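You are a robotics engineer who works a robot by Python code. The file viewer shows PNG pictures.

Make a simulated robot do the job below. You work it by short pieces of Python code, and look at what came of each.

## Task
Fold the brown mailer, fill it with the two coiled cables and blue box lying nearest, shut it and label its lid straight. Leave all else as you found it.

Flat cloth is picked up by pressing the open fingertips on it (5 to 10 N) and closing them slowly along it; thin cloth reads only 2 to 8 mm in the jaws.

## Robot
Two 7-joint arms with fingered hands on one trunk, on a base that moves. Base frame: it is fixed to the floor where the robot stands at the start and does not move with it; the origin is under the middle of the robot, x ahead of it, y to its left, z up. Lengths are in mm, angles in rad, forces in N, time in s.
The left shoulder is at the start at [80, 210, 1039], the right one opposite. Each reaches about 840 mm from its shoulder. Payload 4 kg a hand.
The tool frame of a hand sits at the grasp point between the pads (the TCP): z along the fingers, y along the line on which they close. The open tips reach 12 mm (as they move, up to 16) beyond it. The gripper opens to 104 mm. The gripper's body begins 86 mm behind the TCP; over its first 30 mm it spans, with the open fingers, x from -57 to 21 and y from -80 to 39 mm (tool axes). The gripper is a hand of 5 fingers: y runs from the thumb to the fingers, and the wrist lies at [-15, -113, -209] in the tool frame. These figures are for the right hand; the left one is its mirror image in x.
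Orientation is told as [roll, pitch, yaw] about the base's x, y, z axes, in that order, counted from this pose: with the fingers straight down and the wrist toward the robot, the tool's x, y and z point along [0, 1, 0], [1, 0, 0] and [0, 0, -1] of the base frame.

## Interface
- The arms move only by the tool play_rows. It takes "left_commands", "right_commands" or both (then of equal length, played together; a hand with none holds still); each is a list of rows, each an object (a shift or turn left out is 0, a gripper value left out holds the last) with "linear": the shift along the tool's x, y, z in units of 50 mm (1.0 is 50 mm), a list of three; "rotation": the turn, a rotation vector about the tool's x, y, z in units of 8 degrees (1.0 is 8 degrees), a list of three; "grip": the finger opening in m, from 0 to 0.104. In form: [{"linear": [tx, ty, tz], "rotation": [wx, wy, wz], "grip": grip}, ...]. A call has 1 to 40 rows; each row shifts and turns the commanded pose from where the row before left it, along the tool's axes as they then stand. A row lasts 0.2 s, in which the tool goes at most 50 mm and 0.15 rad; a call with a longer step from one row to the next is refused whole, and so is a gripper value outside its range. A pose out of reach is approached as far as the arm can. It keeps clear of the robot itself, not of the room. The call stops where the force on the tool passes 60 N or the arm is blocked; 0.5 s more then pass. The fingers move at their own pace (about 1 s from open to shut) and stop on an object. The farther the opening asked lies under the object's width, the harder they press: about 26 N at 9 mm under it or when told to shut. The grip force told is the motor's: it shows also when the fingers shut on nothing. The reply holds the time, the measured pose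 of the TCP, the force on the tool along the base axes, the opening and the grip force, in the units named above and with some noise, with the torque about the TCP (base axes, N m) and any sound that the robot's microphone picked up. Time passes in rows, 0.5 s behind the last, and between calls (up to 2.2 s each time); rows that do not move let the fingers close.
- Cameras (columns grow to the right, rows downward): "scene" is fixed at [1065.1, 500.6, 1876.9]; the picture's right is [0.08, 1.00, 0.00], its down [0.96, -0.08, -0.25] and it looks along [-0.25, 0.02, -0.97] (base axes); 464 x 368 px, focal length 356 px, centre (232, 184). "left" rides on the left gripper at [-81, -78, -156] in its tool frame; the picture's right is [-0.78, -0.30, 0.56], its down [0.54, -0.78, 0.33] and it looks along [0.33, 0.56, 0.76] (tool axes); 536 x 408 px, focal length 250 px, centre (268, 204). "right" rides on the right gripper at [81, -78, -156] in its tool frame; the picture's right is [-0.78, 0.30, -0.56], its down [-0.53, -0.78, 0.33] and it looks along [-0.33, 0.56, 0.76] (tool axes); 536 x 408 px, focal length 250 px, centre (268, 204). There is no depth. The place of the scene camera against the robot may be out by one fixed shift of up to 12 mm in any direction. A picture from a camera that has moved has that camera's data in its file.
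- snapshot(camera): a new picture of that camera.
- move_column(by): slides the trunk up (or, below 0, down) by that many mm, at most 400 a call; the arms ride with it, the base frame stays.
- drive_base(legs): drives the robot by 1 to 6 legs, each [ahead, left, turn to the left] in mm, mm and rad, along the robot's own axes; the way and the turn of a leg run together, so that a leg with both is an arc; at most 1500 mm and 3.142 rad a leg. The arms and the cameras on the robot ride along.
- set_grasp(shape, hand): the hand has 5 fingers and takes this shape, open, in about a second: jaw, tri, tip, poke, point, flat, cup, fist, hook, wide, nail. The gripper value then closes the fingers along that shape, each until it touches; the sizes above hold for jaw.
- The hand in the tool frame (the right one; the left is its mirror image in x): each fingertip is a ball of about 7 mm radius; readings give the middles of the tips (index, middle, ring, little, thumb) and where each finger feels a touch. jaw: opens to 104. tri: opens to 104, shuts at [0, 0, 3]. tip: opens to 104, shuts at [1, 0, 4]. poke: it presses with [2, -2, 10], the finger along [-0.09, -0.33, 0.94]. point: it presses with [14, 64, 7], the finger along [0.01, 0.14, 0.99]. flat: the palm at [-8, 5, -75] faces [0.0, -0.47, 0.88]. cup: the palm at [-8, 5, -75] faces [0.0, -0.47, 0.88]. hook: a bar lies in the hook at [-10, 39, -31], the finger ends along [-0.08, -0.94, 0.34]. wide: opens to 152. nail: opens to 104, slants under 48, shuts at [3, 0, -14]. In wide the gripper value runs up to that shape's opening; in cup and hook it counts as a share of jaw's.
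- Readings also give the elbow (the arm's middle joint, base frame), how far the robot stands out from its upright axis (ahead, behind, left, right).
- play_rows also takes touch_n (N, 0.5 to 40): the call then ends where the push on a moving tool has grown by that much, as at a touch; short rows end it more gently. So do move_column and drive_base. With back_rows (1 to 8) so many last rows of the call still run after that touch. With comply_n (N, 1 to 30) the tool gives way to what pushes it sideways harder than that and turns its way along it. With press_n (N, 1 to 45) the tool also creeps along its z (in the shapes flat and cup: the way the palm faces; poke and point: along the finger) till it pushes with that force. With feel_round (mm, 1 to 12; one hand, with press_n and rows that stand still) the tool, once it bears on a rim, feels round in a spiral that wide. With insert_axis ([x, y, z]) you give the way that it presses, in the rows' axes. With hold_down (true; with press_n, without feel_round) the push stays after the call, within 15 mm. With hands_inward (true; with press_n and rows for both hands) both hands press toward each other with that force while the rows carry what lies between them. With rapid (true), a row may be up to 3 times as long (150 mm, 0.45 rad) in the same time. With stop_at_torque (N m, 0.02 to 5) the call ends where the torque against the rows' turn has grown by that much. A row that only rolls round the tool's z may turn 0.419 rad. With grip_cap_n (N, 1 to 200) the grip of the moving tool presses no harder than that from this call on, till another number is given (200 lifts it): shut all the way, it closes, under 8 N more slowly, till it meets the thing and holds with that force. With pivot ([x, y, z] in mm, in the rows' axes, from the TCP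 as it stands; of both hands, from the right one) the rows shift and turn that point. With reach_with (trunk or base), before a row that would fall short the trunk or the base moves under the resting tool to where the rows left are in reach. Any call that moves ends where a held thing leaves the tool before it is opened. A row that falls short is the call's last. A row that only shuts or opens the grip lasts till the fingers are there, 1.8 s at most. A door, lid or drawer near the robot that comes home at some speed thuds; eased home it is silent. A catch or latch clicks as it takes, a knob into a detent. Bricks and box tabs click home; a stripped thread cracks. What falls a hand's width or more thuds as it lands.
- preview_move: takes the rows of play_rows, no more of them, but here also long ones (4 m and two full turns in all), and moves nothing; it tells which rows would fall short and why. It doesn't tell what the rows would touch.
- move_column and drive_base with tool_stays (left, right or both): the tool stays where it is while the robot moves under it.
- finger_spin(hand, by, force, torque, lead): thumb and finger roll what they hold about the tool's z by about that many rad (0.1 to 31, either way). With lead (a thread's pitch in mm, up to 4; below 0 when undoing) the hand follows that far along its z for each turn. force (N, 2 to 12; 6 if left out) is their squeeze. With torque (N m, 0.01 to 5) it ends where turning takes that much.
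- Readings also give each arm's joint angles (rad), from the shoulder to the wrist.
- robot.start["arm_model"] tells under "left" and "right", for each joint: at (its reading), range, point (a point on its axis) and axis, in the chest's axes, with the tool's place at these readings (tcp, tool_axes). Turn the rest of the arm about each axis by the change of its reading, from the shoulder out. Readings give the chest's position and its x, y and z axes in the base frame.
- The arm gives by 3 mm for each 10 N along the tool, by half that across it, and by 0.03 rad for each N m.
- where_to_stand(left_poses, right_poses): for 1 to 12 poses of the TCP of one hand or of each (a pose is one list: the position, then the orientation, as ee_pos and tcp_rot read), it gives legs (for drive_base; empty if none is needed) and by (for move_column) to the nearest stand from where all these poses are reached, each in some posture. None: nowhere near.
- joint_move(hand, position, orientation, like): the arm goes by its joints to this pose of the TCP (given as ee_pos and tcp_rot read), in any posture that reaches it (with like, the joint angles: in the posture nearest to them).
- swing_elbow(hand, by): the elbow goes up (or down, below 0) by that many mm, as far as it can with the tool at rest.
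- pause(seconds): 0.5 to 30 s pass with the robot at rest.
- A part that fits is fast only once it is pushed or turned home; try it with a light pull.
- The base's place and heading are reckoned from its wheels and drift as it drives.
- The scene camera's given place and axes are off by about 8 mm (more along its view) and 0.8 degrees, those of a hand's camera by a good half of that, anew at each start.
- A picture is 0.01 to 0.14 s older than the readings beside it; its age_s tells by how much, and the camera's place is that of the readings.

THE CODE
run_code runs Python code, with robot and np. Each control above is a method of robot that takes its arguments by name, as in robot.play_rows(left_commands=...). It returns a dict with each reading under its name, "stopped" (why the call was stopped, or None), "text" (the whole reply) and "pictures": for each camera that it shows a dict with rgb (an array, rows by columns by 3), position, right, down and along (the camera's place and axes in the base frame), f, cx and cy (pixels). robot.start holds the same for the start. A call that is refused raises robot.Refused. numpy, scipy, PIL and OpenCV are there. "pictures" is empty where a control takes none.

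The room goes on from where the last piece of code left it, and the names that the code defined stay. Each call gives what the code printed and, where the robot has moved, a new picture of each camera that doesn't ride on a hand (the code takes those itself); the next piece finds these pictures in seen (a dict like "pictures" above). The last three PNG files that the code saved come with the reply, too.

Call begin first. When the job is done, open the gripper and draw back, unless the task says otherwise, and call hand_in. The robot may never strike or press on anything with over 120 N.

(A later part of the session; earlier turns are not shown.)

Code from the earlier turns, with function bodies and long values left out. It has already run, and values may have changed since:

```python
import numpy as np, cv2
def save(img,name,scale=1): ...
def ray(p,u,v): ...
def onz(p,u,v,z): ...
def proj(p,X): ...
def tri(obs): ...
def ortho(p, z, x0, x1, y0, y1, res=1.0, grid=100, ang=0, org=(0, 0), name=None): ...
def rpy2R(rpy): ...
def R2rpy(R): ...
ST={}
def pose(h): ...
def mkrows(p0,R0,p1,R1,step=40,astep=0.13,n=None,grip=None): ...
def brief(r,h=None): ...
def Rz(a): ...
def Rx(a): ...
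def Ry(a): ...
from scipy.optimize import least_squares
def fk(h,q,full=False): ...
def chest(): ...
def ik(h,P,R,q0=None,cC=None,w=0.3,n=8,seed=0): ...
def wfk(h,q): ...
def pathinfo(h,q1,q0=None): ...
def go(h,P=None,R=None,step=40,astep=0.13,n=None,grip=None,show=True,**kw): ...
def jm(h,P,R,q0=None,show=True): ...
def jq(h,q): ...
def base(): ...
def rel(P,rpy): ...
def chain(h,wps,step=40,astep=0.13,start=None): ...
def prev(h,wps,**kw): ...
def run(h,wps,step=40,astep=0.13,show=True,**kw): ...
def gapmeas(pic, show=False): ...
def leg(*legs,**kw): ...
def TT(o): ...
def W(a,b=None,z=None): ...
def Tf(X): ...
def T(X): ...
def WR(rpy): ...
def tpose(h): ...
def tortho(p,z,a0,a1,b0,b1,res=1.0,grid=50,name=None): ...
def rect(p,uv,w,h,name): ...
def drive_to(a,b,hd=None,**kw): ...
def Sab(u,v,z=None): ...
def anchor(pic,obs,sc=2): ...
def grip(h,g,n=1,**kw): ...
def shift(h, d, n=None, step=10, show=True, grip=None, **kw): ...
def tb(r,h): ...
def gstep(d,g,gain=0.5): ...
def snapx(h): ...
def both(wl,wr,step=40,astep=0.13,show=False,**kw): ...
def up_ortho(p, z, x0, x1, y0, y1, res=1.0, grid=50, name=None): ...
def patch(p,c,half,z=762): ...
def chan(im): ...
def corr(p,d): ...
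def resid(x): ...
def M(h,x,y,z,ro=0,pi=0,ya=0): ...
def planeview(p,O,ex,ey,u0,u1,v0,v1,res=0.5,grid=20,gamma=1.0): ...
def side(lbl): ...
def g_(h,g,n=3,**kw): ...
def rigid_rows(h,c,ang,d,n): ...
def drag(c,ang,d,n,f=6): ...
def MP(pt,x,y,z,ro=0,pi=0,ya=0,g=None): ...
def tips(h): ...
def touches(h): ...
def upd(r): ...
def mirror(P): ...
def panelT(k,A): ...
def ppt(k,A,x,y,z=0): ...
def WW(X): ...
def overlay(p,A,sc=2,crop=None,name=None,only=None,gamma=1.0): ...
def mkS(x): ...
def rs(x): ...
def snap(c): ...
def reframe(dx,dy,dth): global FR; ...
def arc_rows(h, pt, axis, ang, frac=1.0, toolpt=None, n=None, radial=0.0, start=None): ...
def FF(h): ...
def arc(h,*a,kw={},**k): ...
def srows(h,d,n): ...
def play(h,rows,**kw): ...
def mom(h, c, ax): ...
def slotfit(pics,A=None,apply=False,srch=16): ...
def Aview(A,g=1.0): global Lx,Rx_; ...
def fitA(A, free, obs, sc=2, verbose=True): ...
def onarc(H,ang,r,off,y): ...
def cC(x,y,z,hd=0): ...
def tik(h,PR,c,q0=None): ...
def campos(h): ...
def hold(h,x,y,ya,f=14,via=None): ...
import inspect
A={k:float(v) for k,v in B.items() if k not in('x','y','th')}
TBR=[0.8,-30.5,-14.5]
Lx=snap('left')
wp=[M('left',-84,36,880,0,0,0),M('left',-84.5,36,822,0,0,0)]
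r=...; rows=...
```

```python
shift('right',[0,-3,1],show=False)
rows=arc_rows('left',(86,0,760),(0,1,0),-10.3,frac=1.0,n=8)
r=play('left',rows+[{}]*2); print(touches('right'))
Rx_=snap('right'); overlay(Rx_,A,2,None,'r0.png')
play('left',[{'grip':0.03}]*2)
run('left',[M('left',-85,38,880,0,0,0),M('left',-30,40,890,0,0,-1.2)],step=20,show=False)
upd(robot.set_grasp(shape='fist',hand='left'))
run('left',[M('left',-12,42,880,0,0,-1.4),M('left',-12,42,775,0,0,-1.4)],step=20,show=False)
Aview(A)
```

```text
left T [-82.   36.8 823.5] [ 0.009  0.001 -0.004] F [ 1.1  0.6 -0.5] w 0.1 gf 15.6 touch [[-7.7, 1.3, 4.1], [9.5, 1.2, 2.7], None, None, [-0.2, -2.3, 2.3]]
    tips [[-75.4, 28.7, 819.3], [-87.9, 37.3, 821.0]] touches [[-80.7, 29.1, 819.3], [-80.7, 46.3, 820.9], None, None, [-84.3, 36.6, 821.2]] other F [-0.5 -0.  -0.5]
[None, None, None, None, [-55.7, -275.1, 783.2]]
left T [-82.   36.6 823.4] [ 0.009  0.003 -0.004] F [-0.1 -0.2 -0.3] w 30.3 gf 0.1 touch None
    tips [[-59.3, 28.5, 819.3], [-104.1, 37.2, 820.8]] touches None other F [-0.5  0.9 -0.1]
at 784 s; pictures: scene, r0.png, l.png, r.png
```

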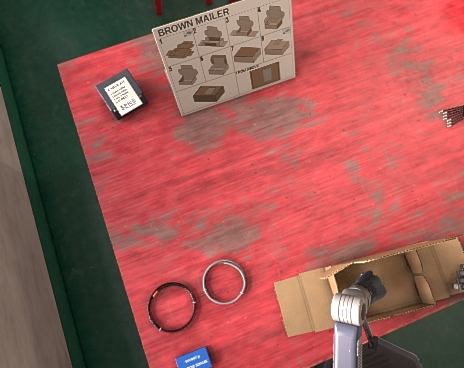

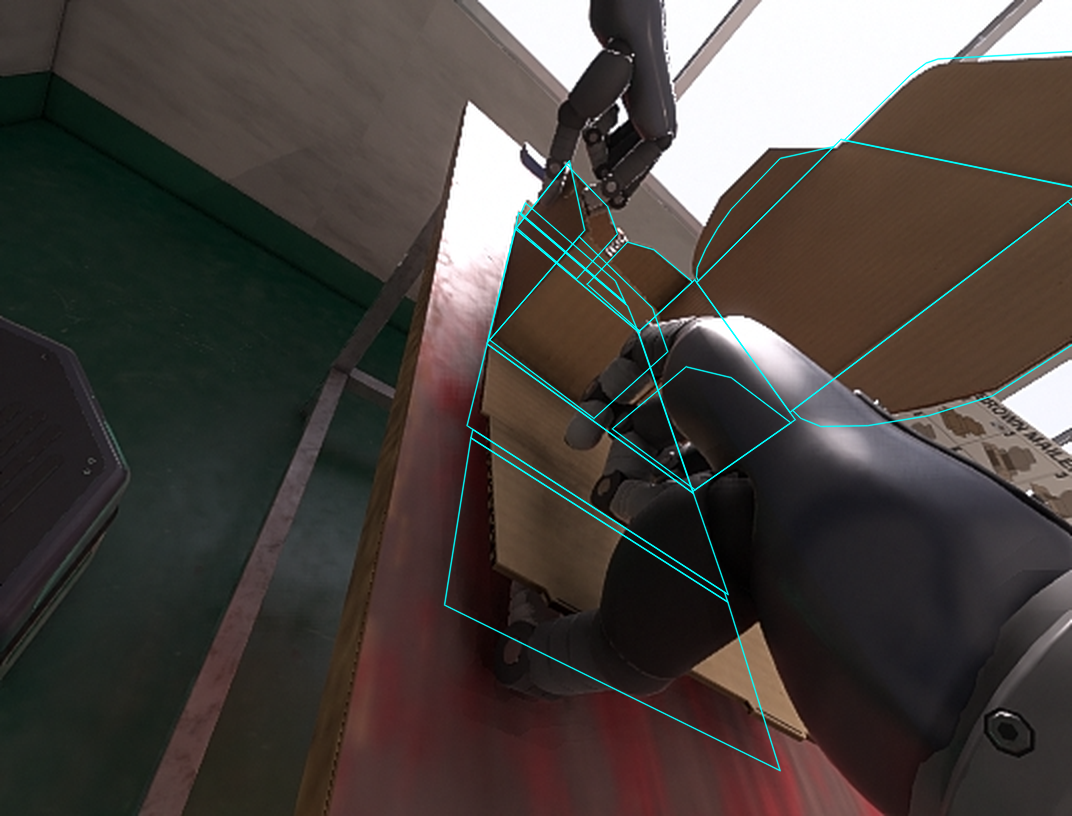

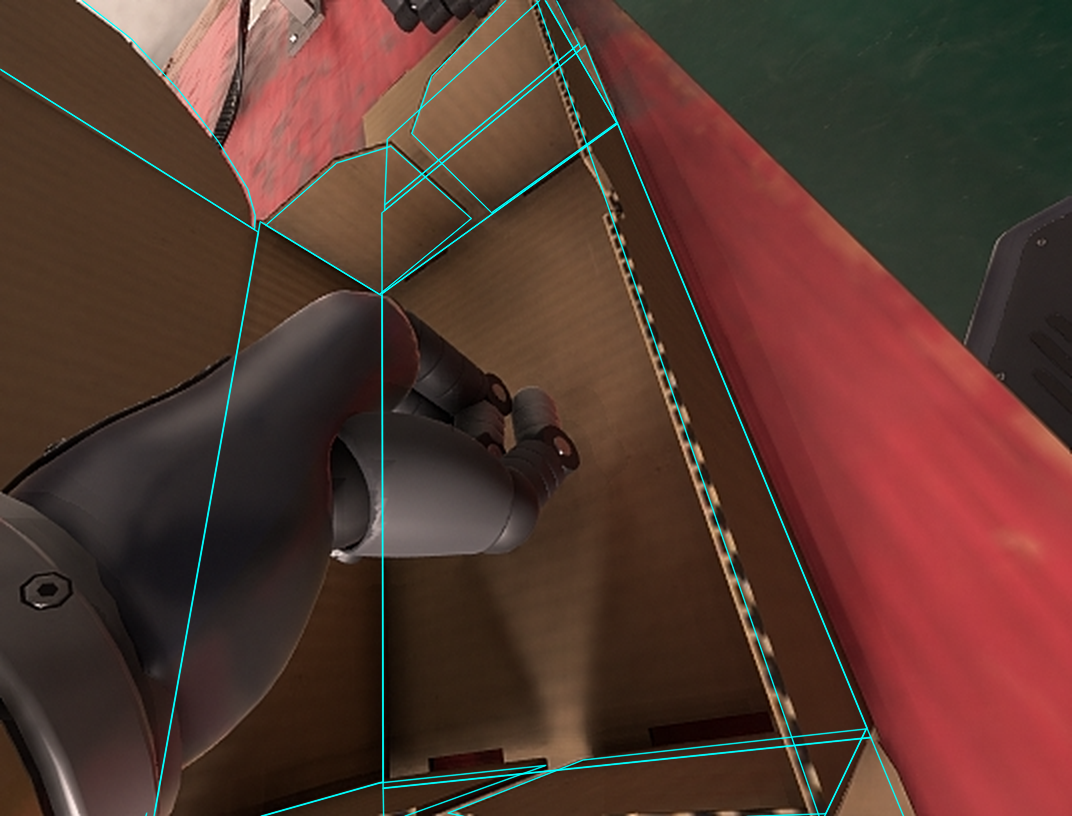

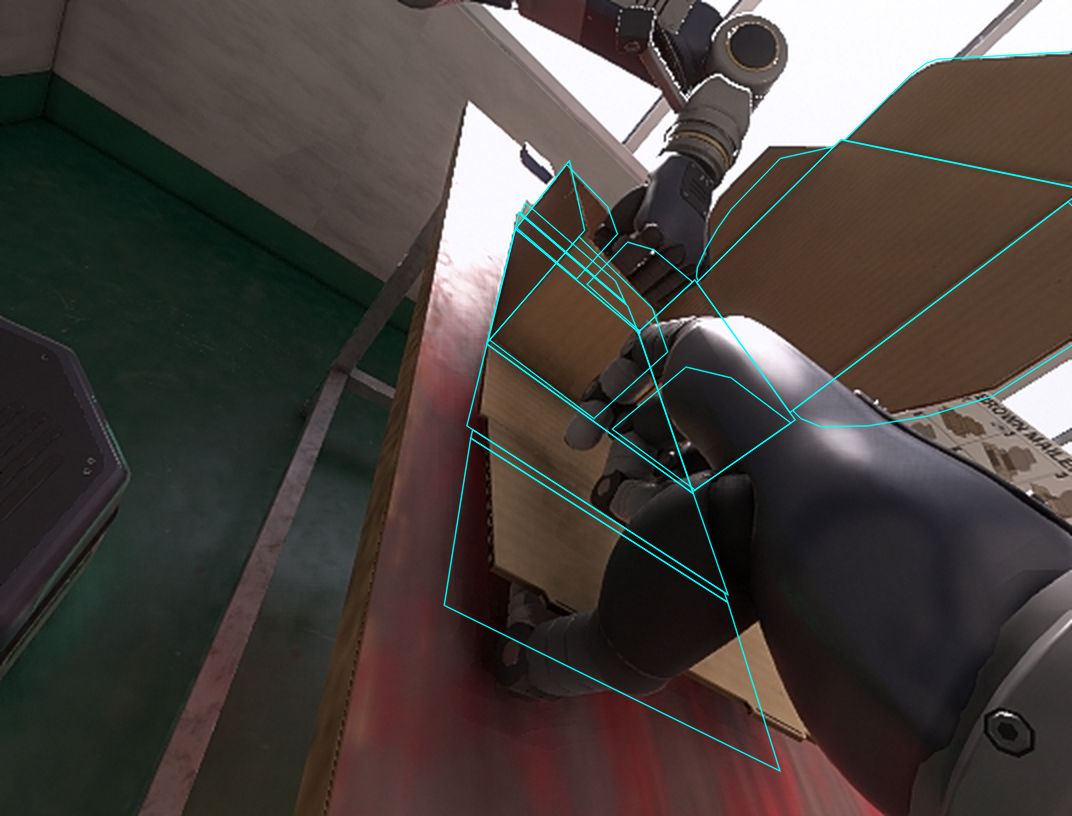

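```python
shift('left',[0,0,-30],step=4,touch_n=3,show=False); play('left',[{}]*5,press_n=14,hold_down=True)
rows=arc_rows('right',(0,-128,761),(-1,0,0),40,frac=0.35,toolpt=TBR)
print(robot.preview_move(right_commands=rows)['text'][:300])
r=play('right',rows+[{}]*2); print(ST['right_joint angles'])
A['sideR']=48; Aview(A)
```

```text
left T [ -8.3  42.  748.7] [ 0.    -0.013 -1.401] F [-2.3  5.5 15.2] w 96.0 gf 0.0 touch [None, None, None, None, [-15.6, 18.3, -13.9]]
    tips [[-14.5, 46.1, 807.0], [-24.6, 20.4, 769.9]] touches [None, None, None, None, [-20.7, 21.5, 762.8]] other F [ 0.1 -0.5 -1.3]
every row is in reach
right fingertips at the last pose, as now bent (base frame): [[1017.0, 1204.0, 879.0], [994.0, 1238.0, 904.0], [977.0, 1237.0, 911.0], [966.0, 1236.0, 918.0], [996.0, 1260.0, 867.0]]
right T [ -53.7 -198.3  858.3] [ 1.000e-03 -2.100e-01  1.571e+00] F [ 0.3 -0.4  0. ] w 45.1 gf 0.0 touch [None, None, None, None, [1.7, -24.0, -16.8]]
    tips [[-54.5, -171.9, 878.6], [-55.0, -230.9, 866.7]] touches [None, None, None, None, [-55.3, -225.2, 869.7]] other F [-1.1  2.8 13.6]
[0.997, 0.698, -0.874, 1.585, 1.445, -1.763, -1.159]
at 791 s; pictures: scene, l.png, r.png
```

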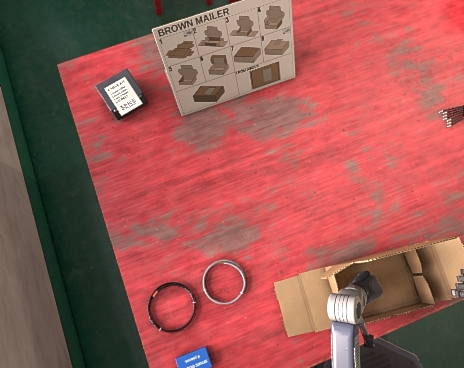

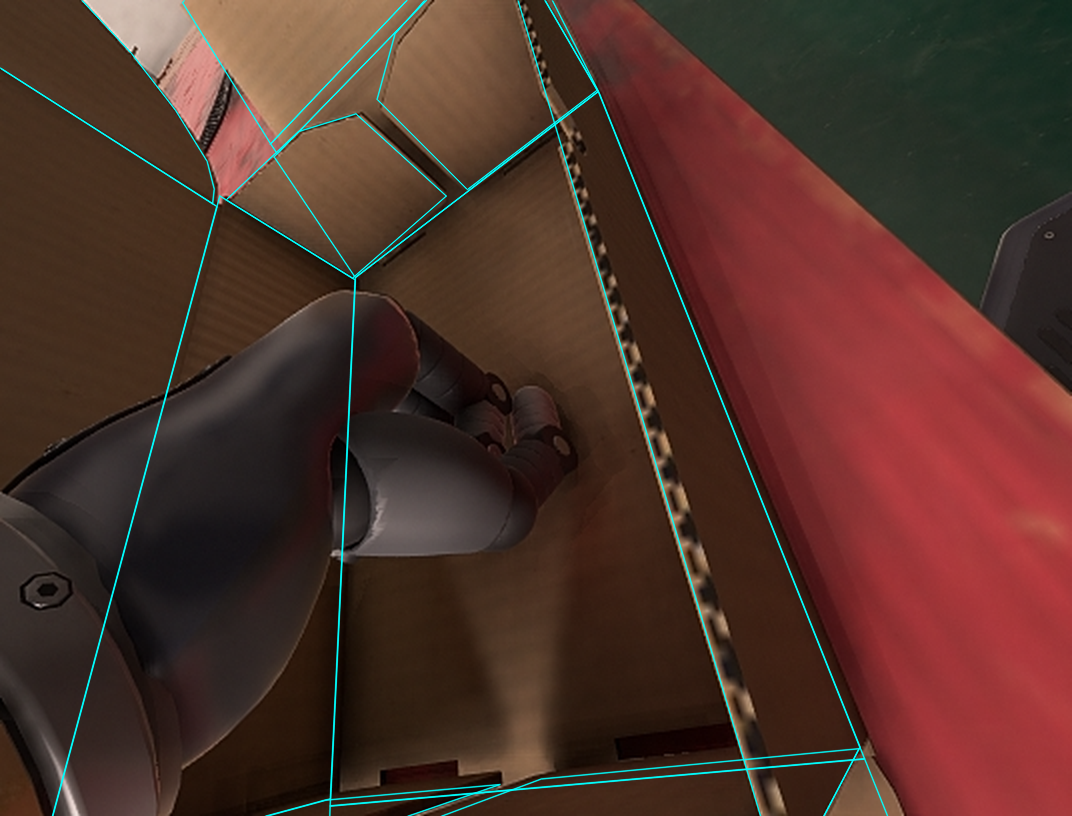

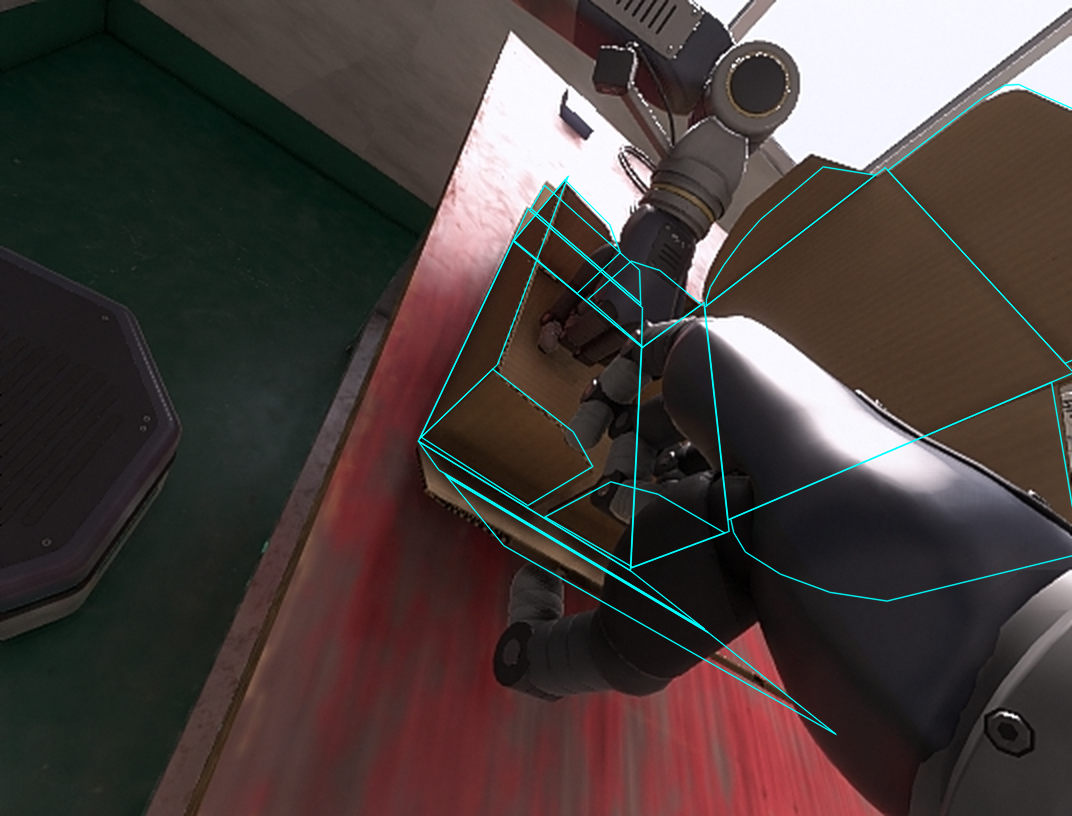

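```python
def sidepts(sd,A):
    s=1 if sd=='L' else -1
    return [np.round(ppt(k+sd,A,0,s*y)[1:],1).tolist() for k,y in(('side',206),('top',212),('inn',289))]
obs=[(Rx_,'sideR',(-85,-206),(424,487)),(Rx_,'innR',(-78.5,-289),(510,536)),(Rx_,'innR',(-78.5,-289,78.5,-289),(600,583)),(Rx_,'innR',(78.5,-289),(795,700))]
B=fitA(dict(A,sideR=38,topR=12,innR=12),['sideR','topR','innR'],obs); print(sidepts('R',B), ppt('base',A,0,0))
overlay(Rx_,B,3,(150,150,450,408),'r.png');
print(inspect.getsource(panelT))
```

```text
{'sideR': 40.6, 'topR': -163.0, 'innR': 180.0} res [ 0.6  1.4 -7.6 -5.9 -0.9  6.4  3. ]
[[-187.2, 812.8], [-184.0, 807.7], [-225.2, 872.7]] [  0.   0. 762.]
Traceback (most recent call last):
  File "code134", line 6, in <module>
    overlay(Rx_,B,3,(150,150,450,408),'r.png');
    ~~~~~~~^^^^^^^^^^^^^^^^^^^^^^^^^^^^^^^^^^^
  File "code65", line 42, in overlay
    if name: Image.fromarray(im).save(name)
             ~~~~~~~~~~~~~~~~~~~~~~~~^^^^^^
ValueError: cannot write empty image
at 791 s; pictures: none, as the robot has not moved
```

```python
def fitS(A,sd,obs,x0=(40,20),sc=2):
    def mk(x): return dict(A,**{'side'+sd:x[0],'top'+sd:x[1]/2,'inn'+sd:x[1]/2})
    def f(x):
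        B=mk(x); r=[]
        for p,k,q,uv in obs:
            uv=np.array(uv)/sc
            if len(q)==4:
                a=WW(ppt(k,B,*q[:2])); b=WW(ppt(k,B,*q[2:])); o,d=ray(p,*uv); n=np.cross(a-o,b-o); r.append(p['f']*d@n/np.linalg.norm(n))
            else: r+=list(proj(p,WW(ppt(k,B,*q)))-uv)
        return np.array(r)
    o=least_squares(f,x0); print(np.round(o.x,1),np.round(o.fun,1)); B=mk(o.x); print(sidepts(sd,B)); return B
B=fitS(A,'R',obs)
overlay(Rx_,B,4,(190,440,190,390),'r.png',gamma=0.6); overlay(Rx_,None,4,(190,440,190,390),'r0.png',gamma=0.6);
```

```text
[34.5 30. ] [-5.   9.1 -2.  -4.3  0.3 16.7  7.8]
[[-192.3, 806.2], [-196.2, 810.8], [-229.3, 880.3]]
at 791 s; pictures: r.png, r0.png
```

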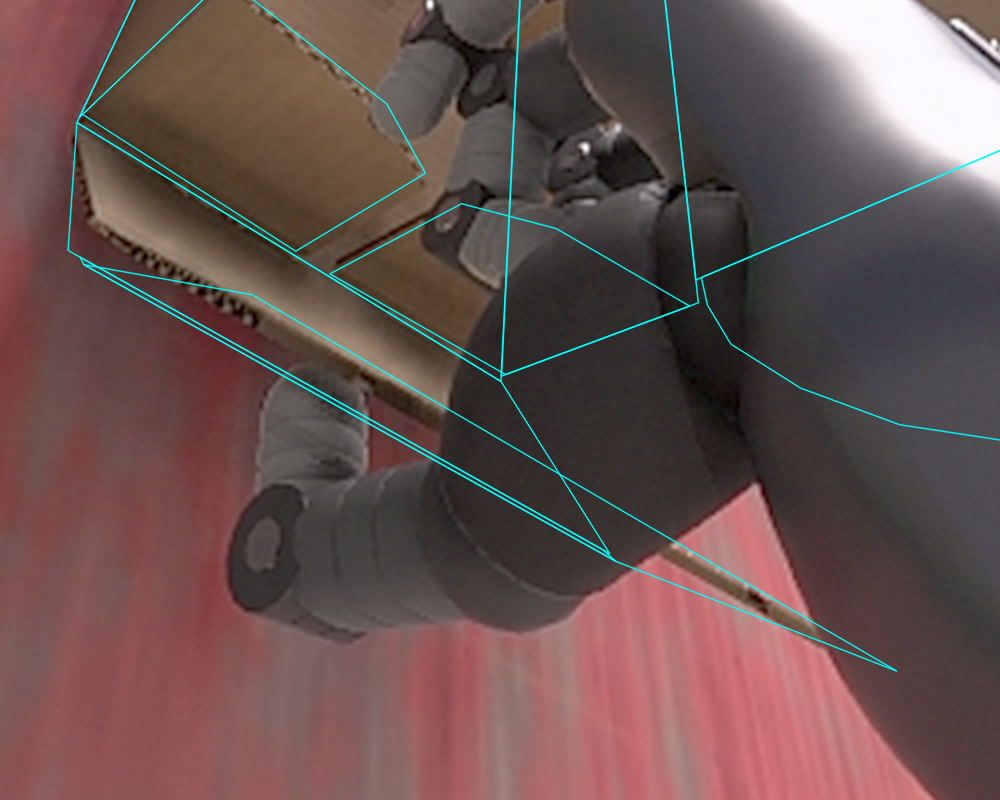

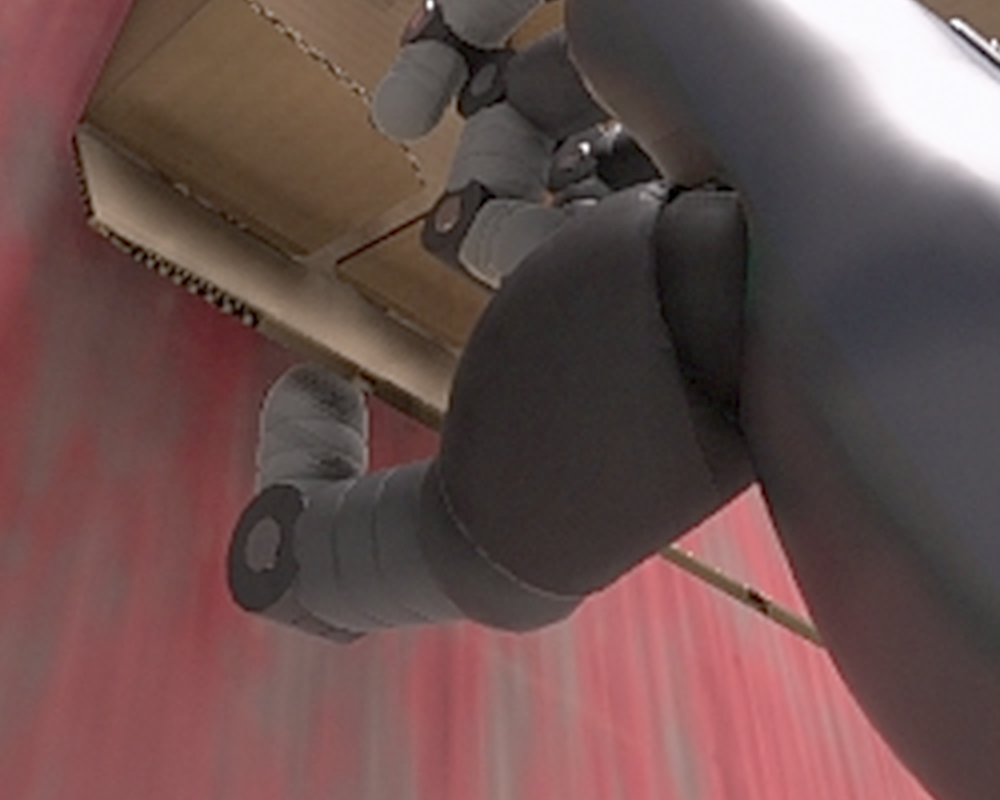

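```python
def thumbpath(h,pts,tp,ya,g=None):
    return [MP(tp,x,y,z,0,pi,ya) for x,y,z,pi in pts]
pts=[]
for s in np.linspace(0,1,10)[1:]:
    a=np.radians(46+45*s); rr=147-7*min(1,2*s)
    pts.append((-55+35*s,-128-rr*np.cos(a),761+rr*np.sin(a),-0.21+0.1*s))
wp=thumbpath('right',pts,TBR,1.571)
if prev('right',wp):
    rows=chain('right',wp,8,0.1); r=play('right',rows+[{}]*2); print(ST['right_joint angles'])
A.update(sideR=78,topR=15,innR=15); Aview(A)
```

```text
9 every row is in reach
right T [-20.4 -93.3 890.7] [-0.    -0.11   1.568] F [ 0.2 -1.   0. ] w 45.1 gf 0.1 touch [None, None, None, None, [-0.8, -23.8, -7.2]]
    tips [[-21.2, -65.0, 908.3], [-21.9, -124.9, 902.3]] touches [None, None, None, None, [-19.7, -117.7, 895.2]] other F [-2.3  3.7 13.8]
[0.661, 0.888, -0.916, 1.543, 1.388, -1.583, -0.866]
at 795 s; pictures: scene, l.png, r.png
```

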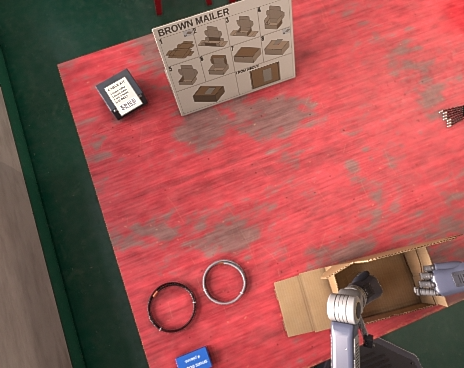

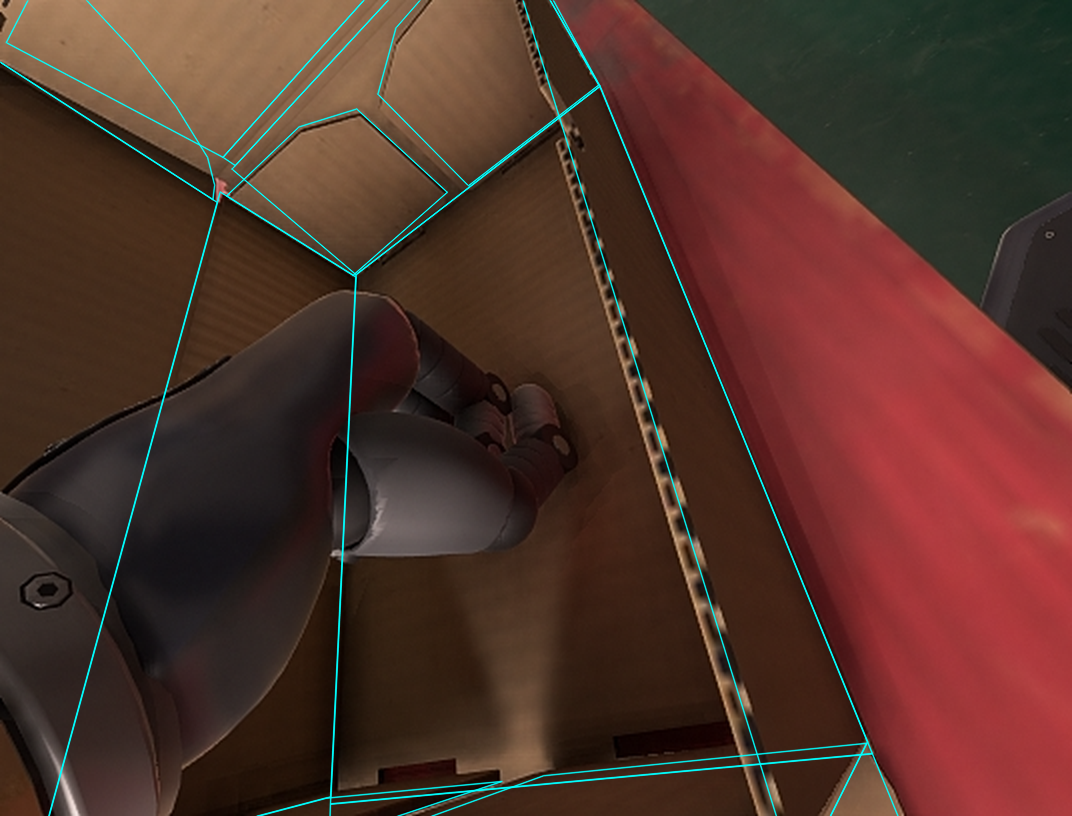

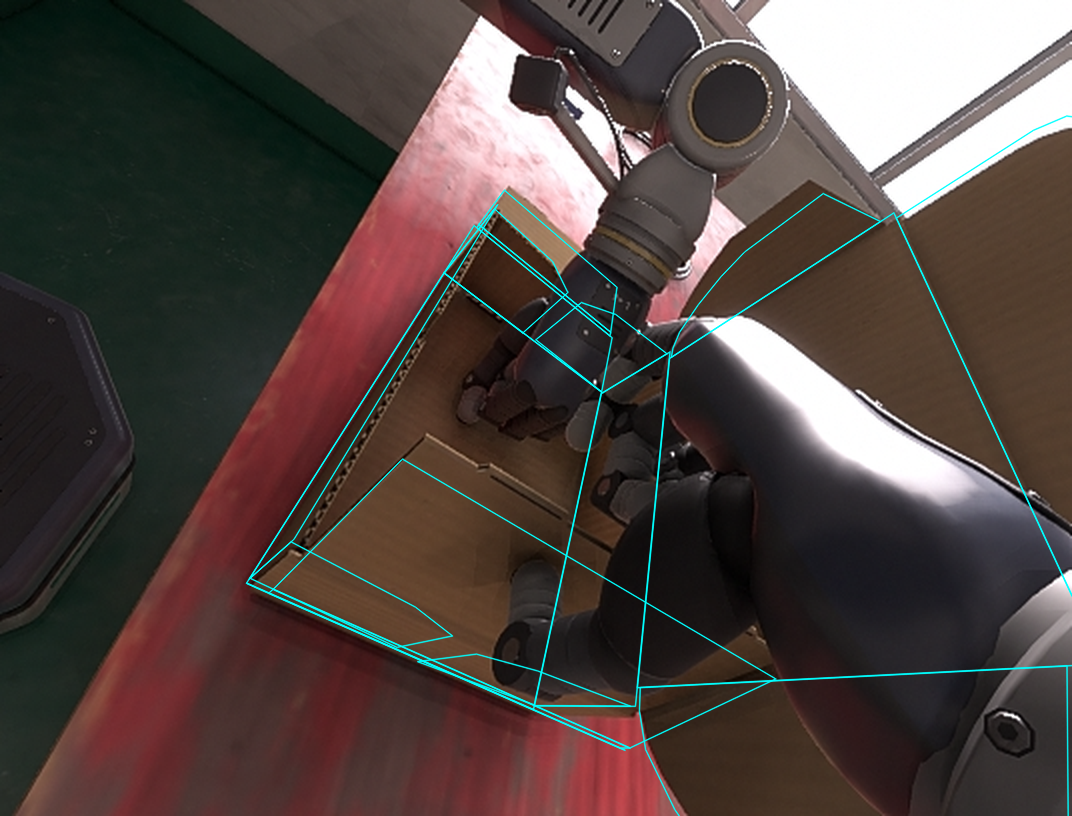

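```python
obs=[(Rx_,'sideR',(-85,-206),(247,584)),(Rx_,'innR',(-78.5,-289),(429,434)),(Rx_,'innR',(-78.5,-289,78.5,-289),(590,536)),(Lx,'innR',(82,-212),(218,175)),(Lx,'innR',(78.5,-289),(0,55))]
B=fitS(A,'R',obs,(80,35))
overlay(Rx_,B,2,None,'r.png',gamma=0.7); overlay(Lx,B,2,None,'l.png',gamma=0.7);
```

```text
[80.3 32.8] [ 9.5 -1.9 -7.2 -0.7 -1.8  1.3 -7.1  1.3  3. ]
[[-141.1, 838.9], [-140.4, 844.8], [-110.1, 915.7]]
at 795 s; pictures: r.png, l.png
```

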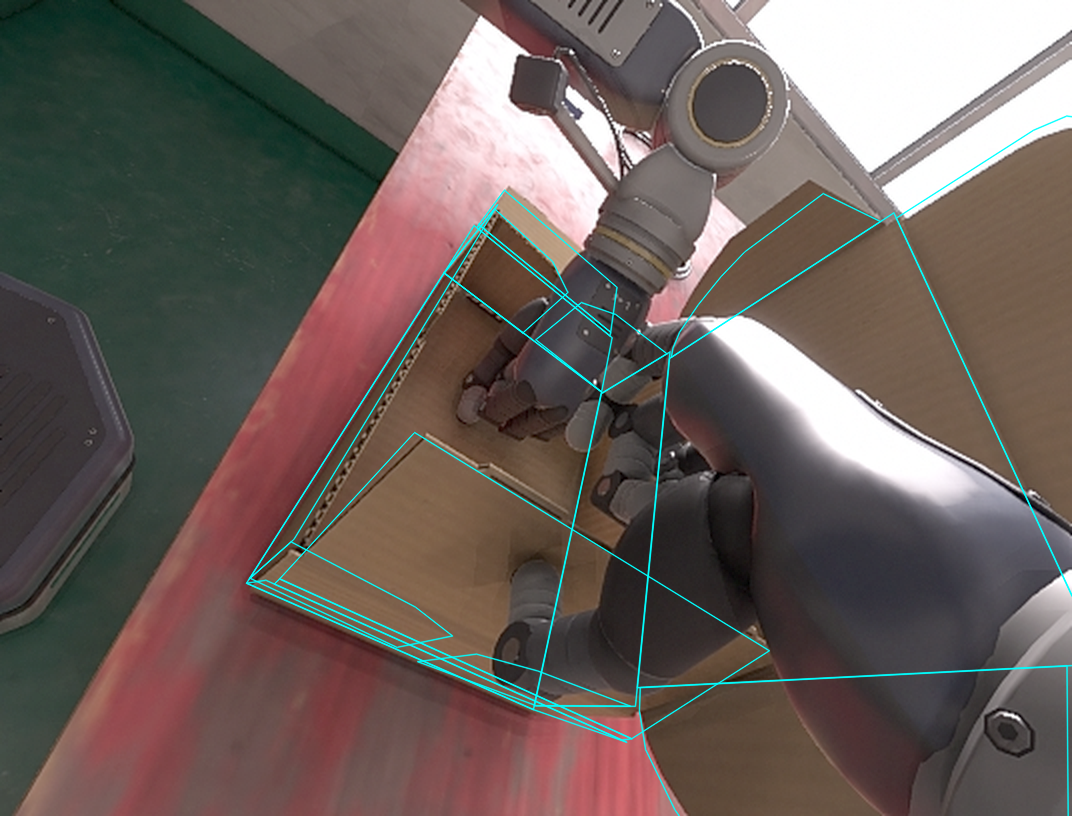

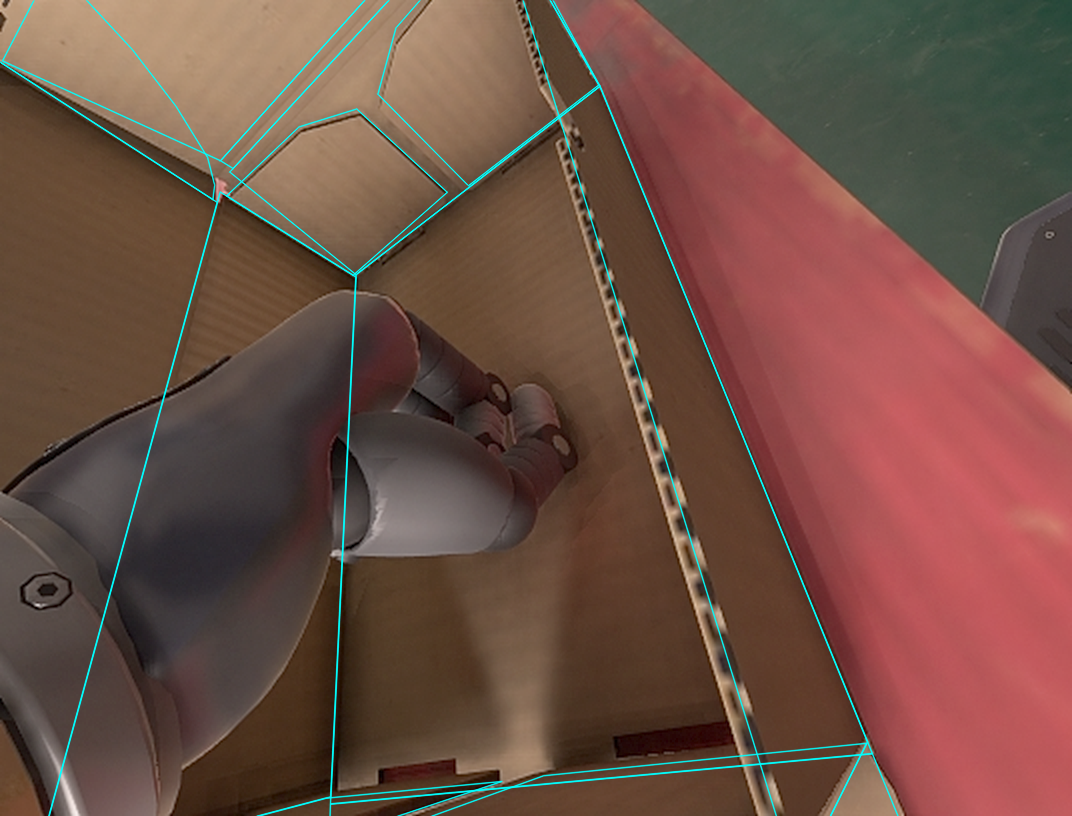

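```python
T3=[0.8,-22.5,-14.5]
wp=[MP(TBR,-20,-112,898,0,-0.08,1.571),MP(TBR,-20,-100,892,0,-0.04,1.571),MP(T3,-20,-90,885,0,0,1.571,0.03),MP(T3,-20,-82,878,0,0.03,1.571)]
if prev('right',wp):
    rows=chain('right',wp,4,0.1); r=play('right',rows+[{}]*2); print(ST['right_joint angles'])
A.update(sideR=90,topR=30,innR=30); Aview(A)
```

```text
4 every row is in reach
right T [-18.9 -60.8 862.7] [-0.007  0.036  1.574] F [-1.1 -0.3  2.1] w 30.3 gf 0.0 touch [None, None, None, None, [-1.9, -17.3, -7.0]]
    tips [[-21.9, -38.5, 875.3], [-20.5, -83.6, 878.8]] touches [None, None, None, None, [-17.0, -77.8, 870.3]] other F [-1.4  3.1 13.5]
[0.532, 0.922, -0.991, 1.501, 1.257, -1.543, -0.775]
at 799 s; pictures: scene, l.png, r.png
```

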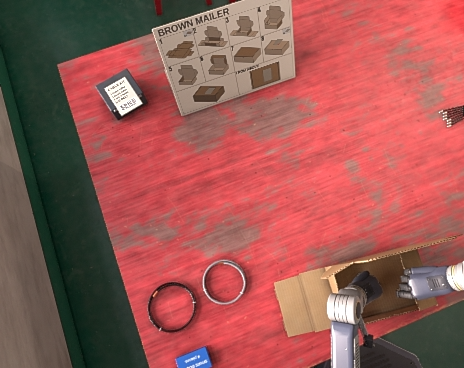

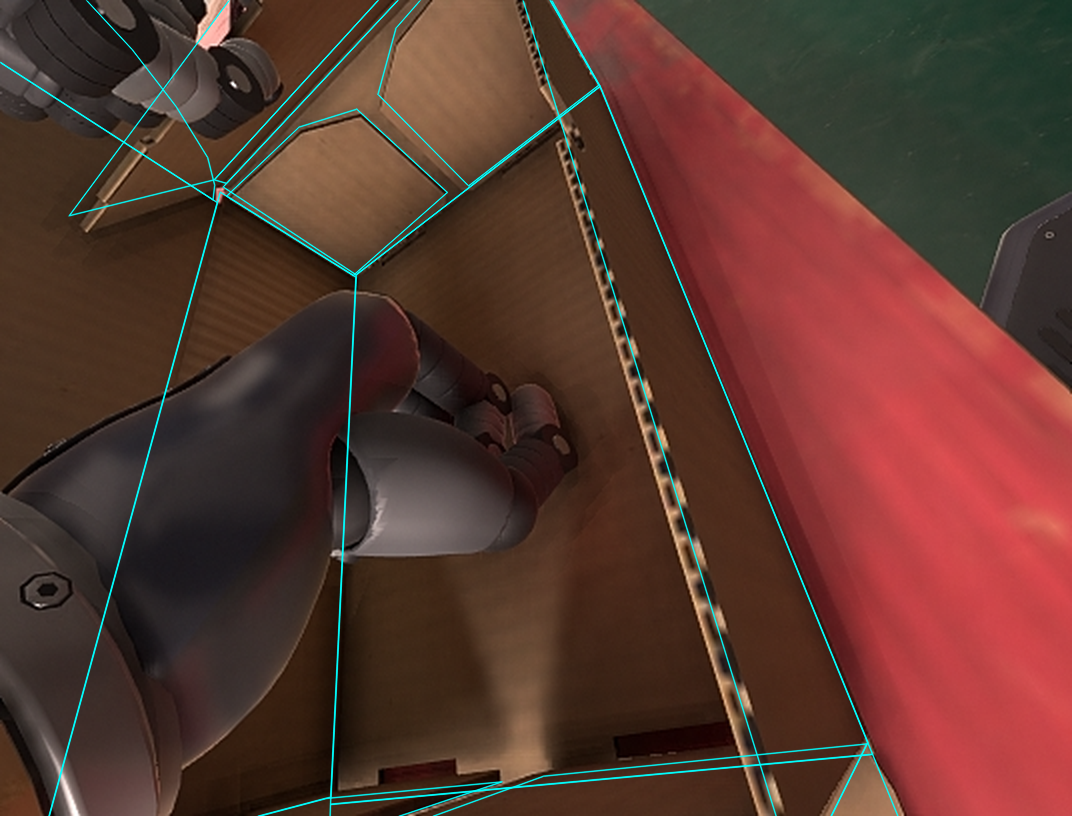

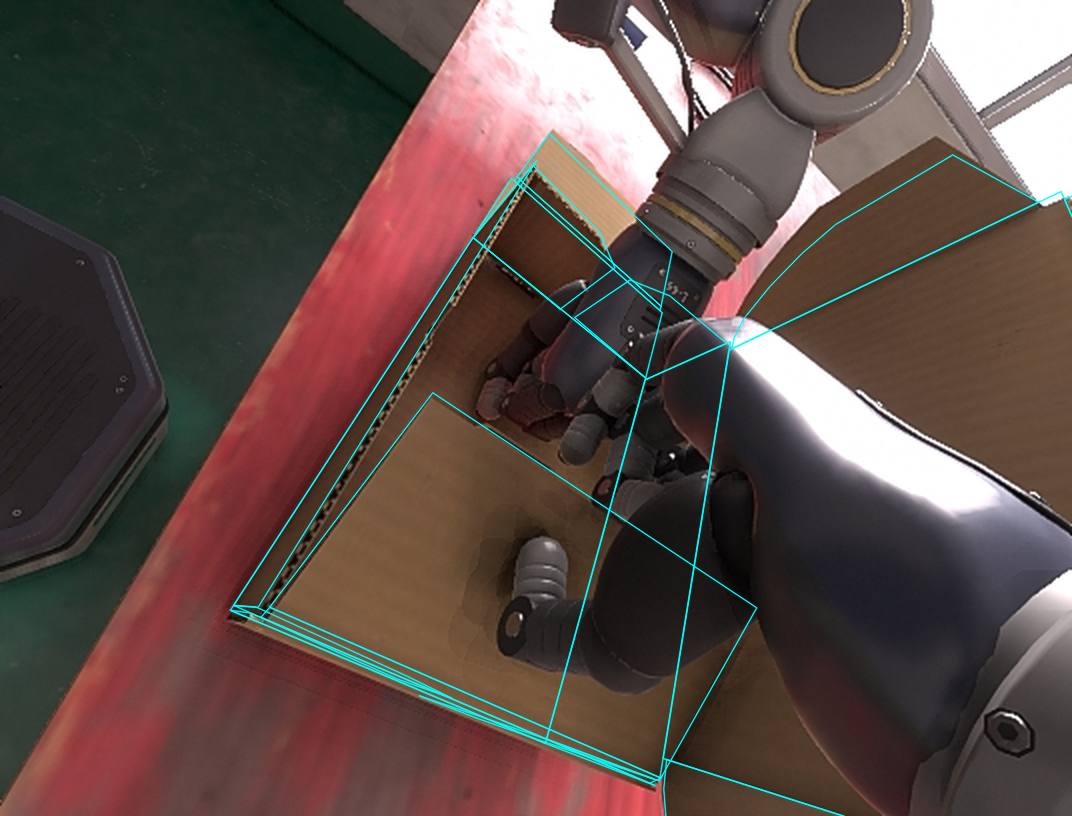

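```python
wp=[MP(T3,-20,-100,892,0,0,1.571),MP(T3,-20,-125,902,0,-0.05,1.571),MP(T3,-20,-160,900,0,-0.1,1.571,0.046),MP(TBR,-20,-195,893,0,-0.15,1.571)]
rows=chain('right',wp,7,0.1); r=play('right',rows+[{}]*2)
A.update(sideR=60,topR=12,innR=12); Aview(A)
```

```text
right T [ -20.1 -162.7  882.6] [ 0.003 -0.153  1.571] F [-0.1  0.   1.2] w 46.7 gf 0.1 touch None
    tips [[-21.3, -134.5, 901.0], [-20.8, -195.2, 892.9]] touches None other F [-1.6  2.  15. ]
at 803 s; pictures: scene, l.png, r.png
```

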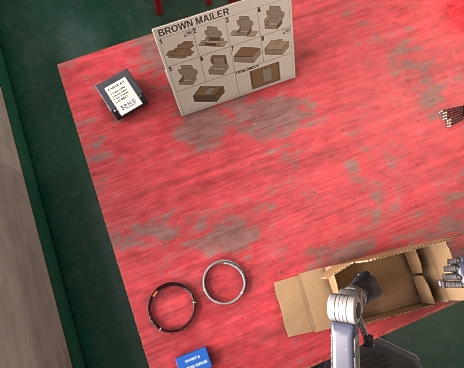

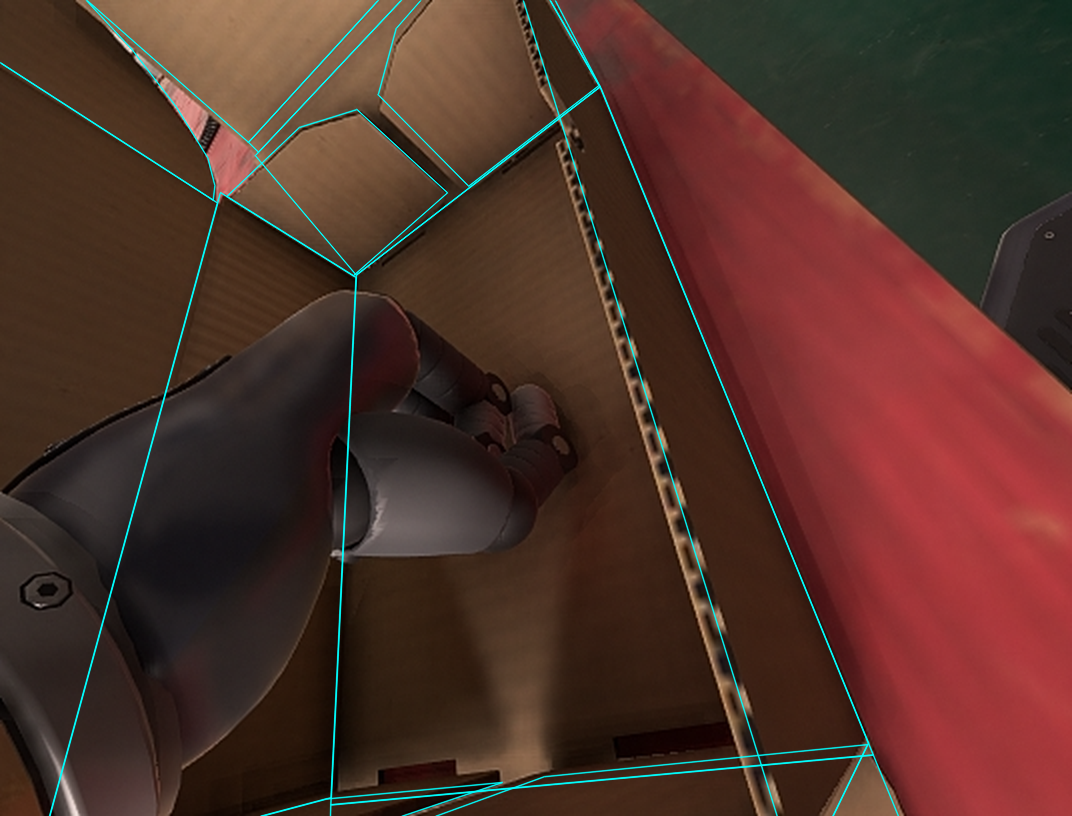

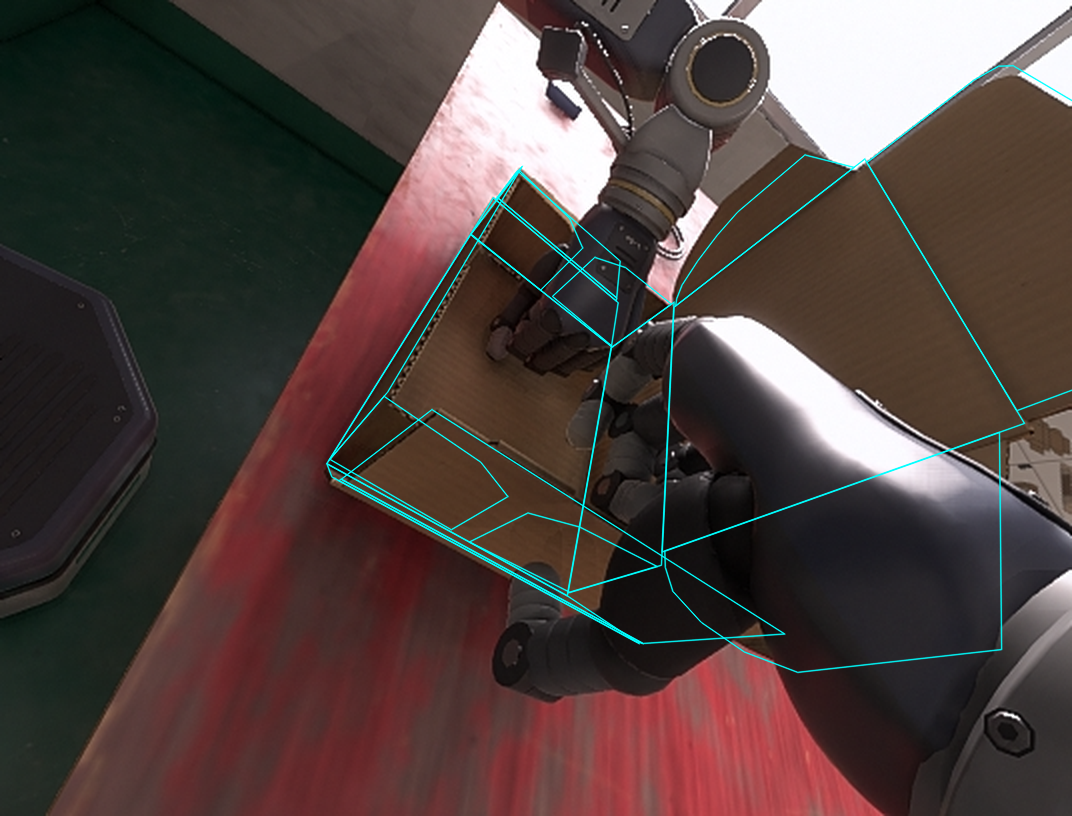

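```python
A.update(sideR=59,topR=13,innR=13)
run('right',[MP(TBR,-20,-195,940,0,-0.15,1.571),M('right',-75,-100,945,0,0,0.5)],step=20,show=False)
upd(robot.set_grasp(shape='tri',hand='right')); g_('right',0.03)
wp=[M('right',-84,-65,900,0,0,0.1),M('right',-86,-62,826,0,0,0.1)]
if prev('right',wp): run('right',wp[:1],step=20,show=False); run('right',wp[1:],step=12,touch_n=3)
run('right',[MP([0,22,4],-79.5,-62,824,0,0,0.1)],step=3); print(tips('right'),touches('right'))
Lx=snap('left'); overlay(Lx,dict(A,front=88.5),2,None,'l0.png')
shift('right',[12,0,0],step=6,show=False)
A['front']=88.5; Aview(A)
```

```text
6 every row is in reach
right pos [1082.5, 1112.0, 826.2] rot [0.002, -0.004, -2.687] F [0.3, 0.2, 0.2] w 28.2 gf 0.0
left_touch [None, None, None, None, [-16.2, 16.1, -11.6]]
   q [0.607, 0.63, -1.45, 2.047, 0.108, -1.707, 1.0] elbow [-260.5 -346.7  891. ]
right pos [1097.9, 1117.9, 827.8] rot [-0.003, 0.006, -2.695] F [-1.9, 0.4, -0.7] w 28.5 gf 0.1
left_touch [None, None, None, None, [-14.3, 15.5, -12.0]]
right_touch [[8.5, 16.5, 5.0], None, None, None, None]
   q [0.606, 0.607, -1.475, 2.087, 0.08, -1.756, 1.018] elbow [-264.9 -343.2  885.9]
[[ -78.83332533  -51.95866718  824.03118241]
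 [ -78.93707831  -70.15147527  822.99630603]
 [-105.04159413  -88.79467994  883.91243833]
 [-105.39779311  -99.55632424  890.2527959 ]
 [-124.48623315  -65.18585943  825.7380487 ]] [[-85.5, -53.8, 822.7], None, None, None, None]
at 817 s; pictures: scene, l0.png, l.png, r.png
```

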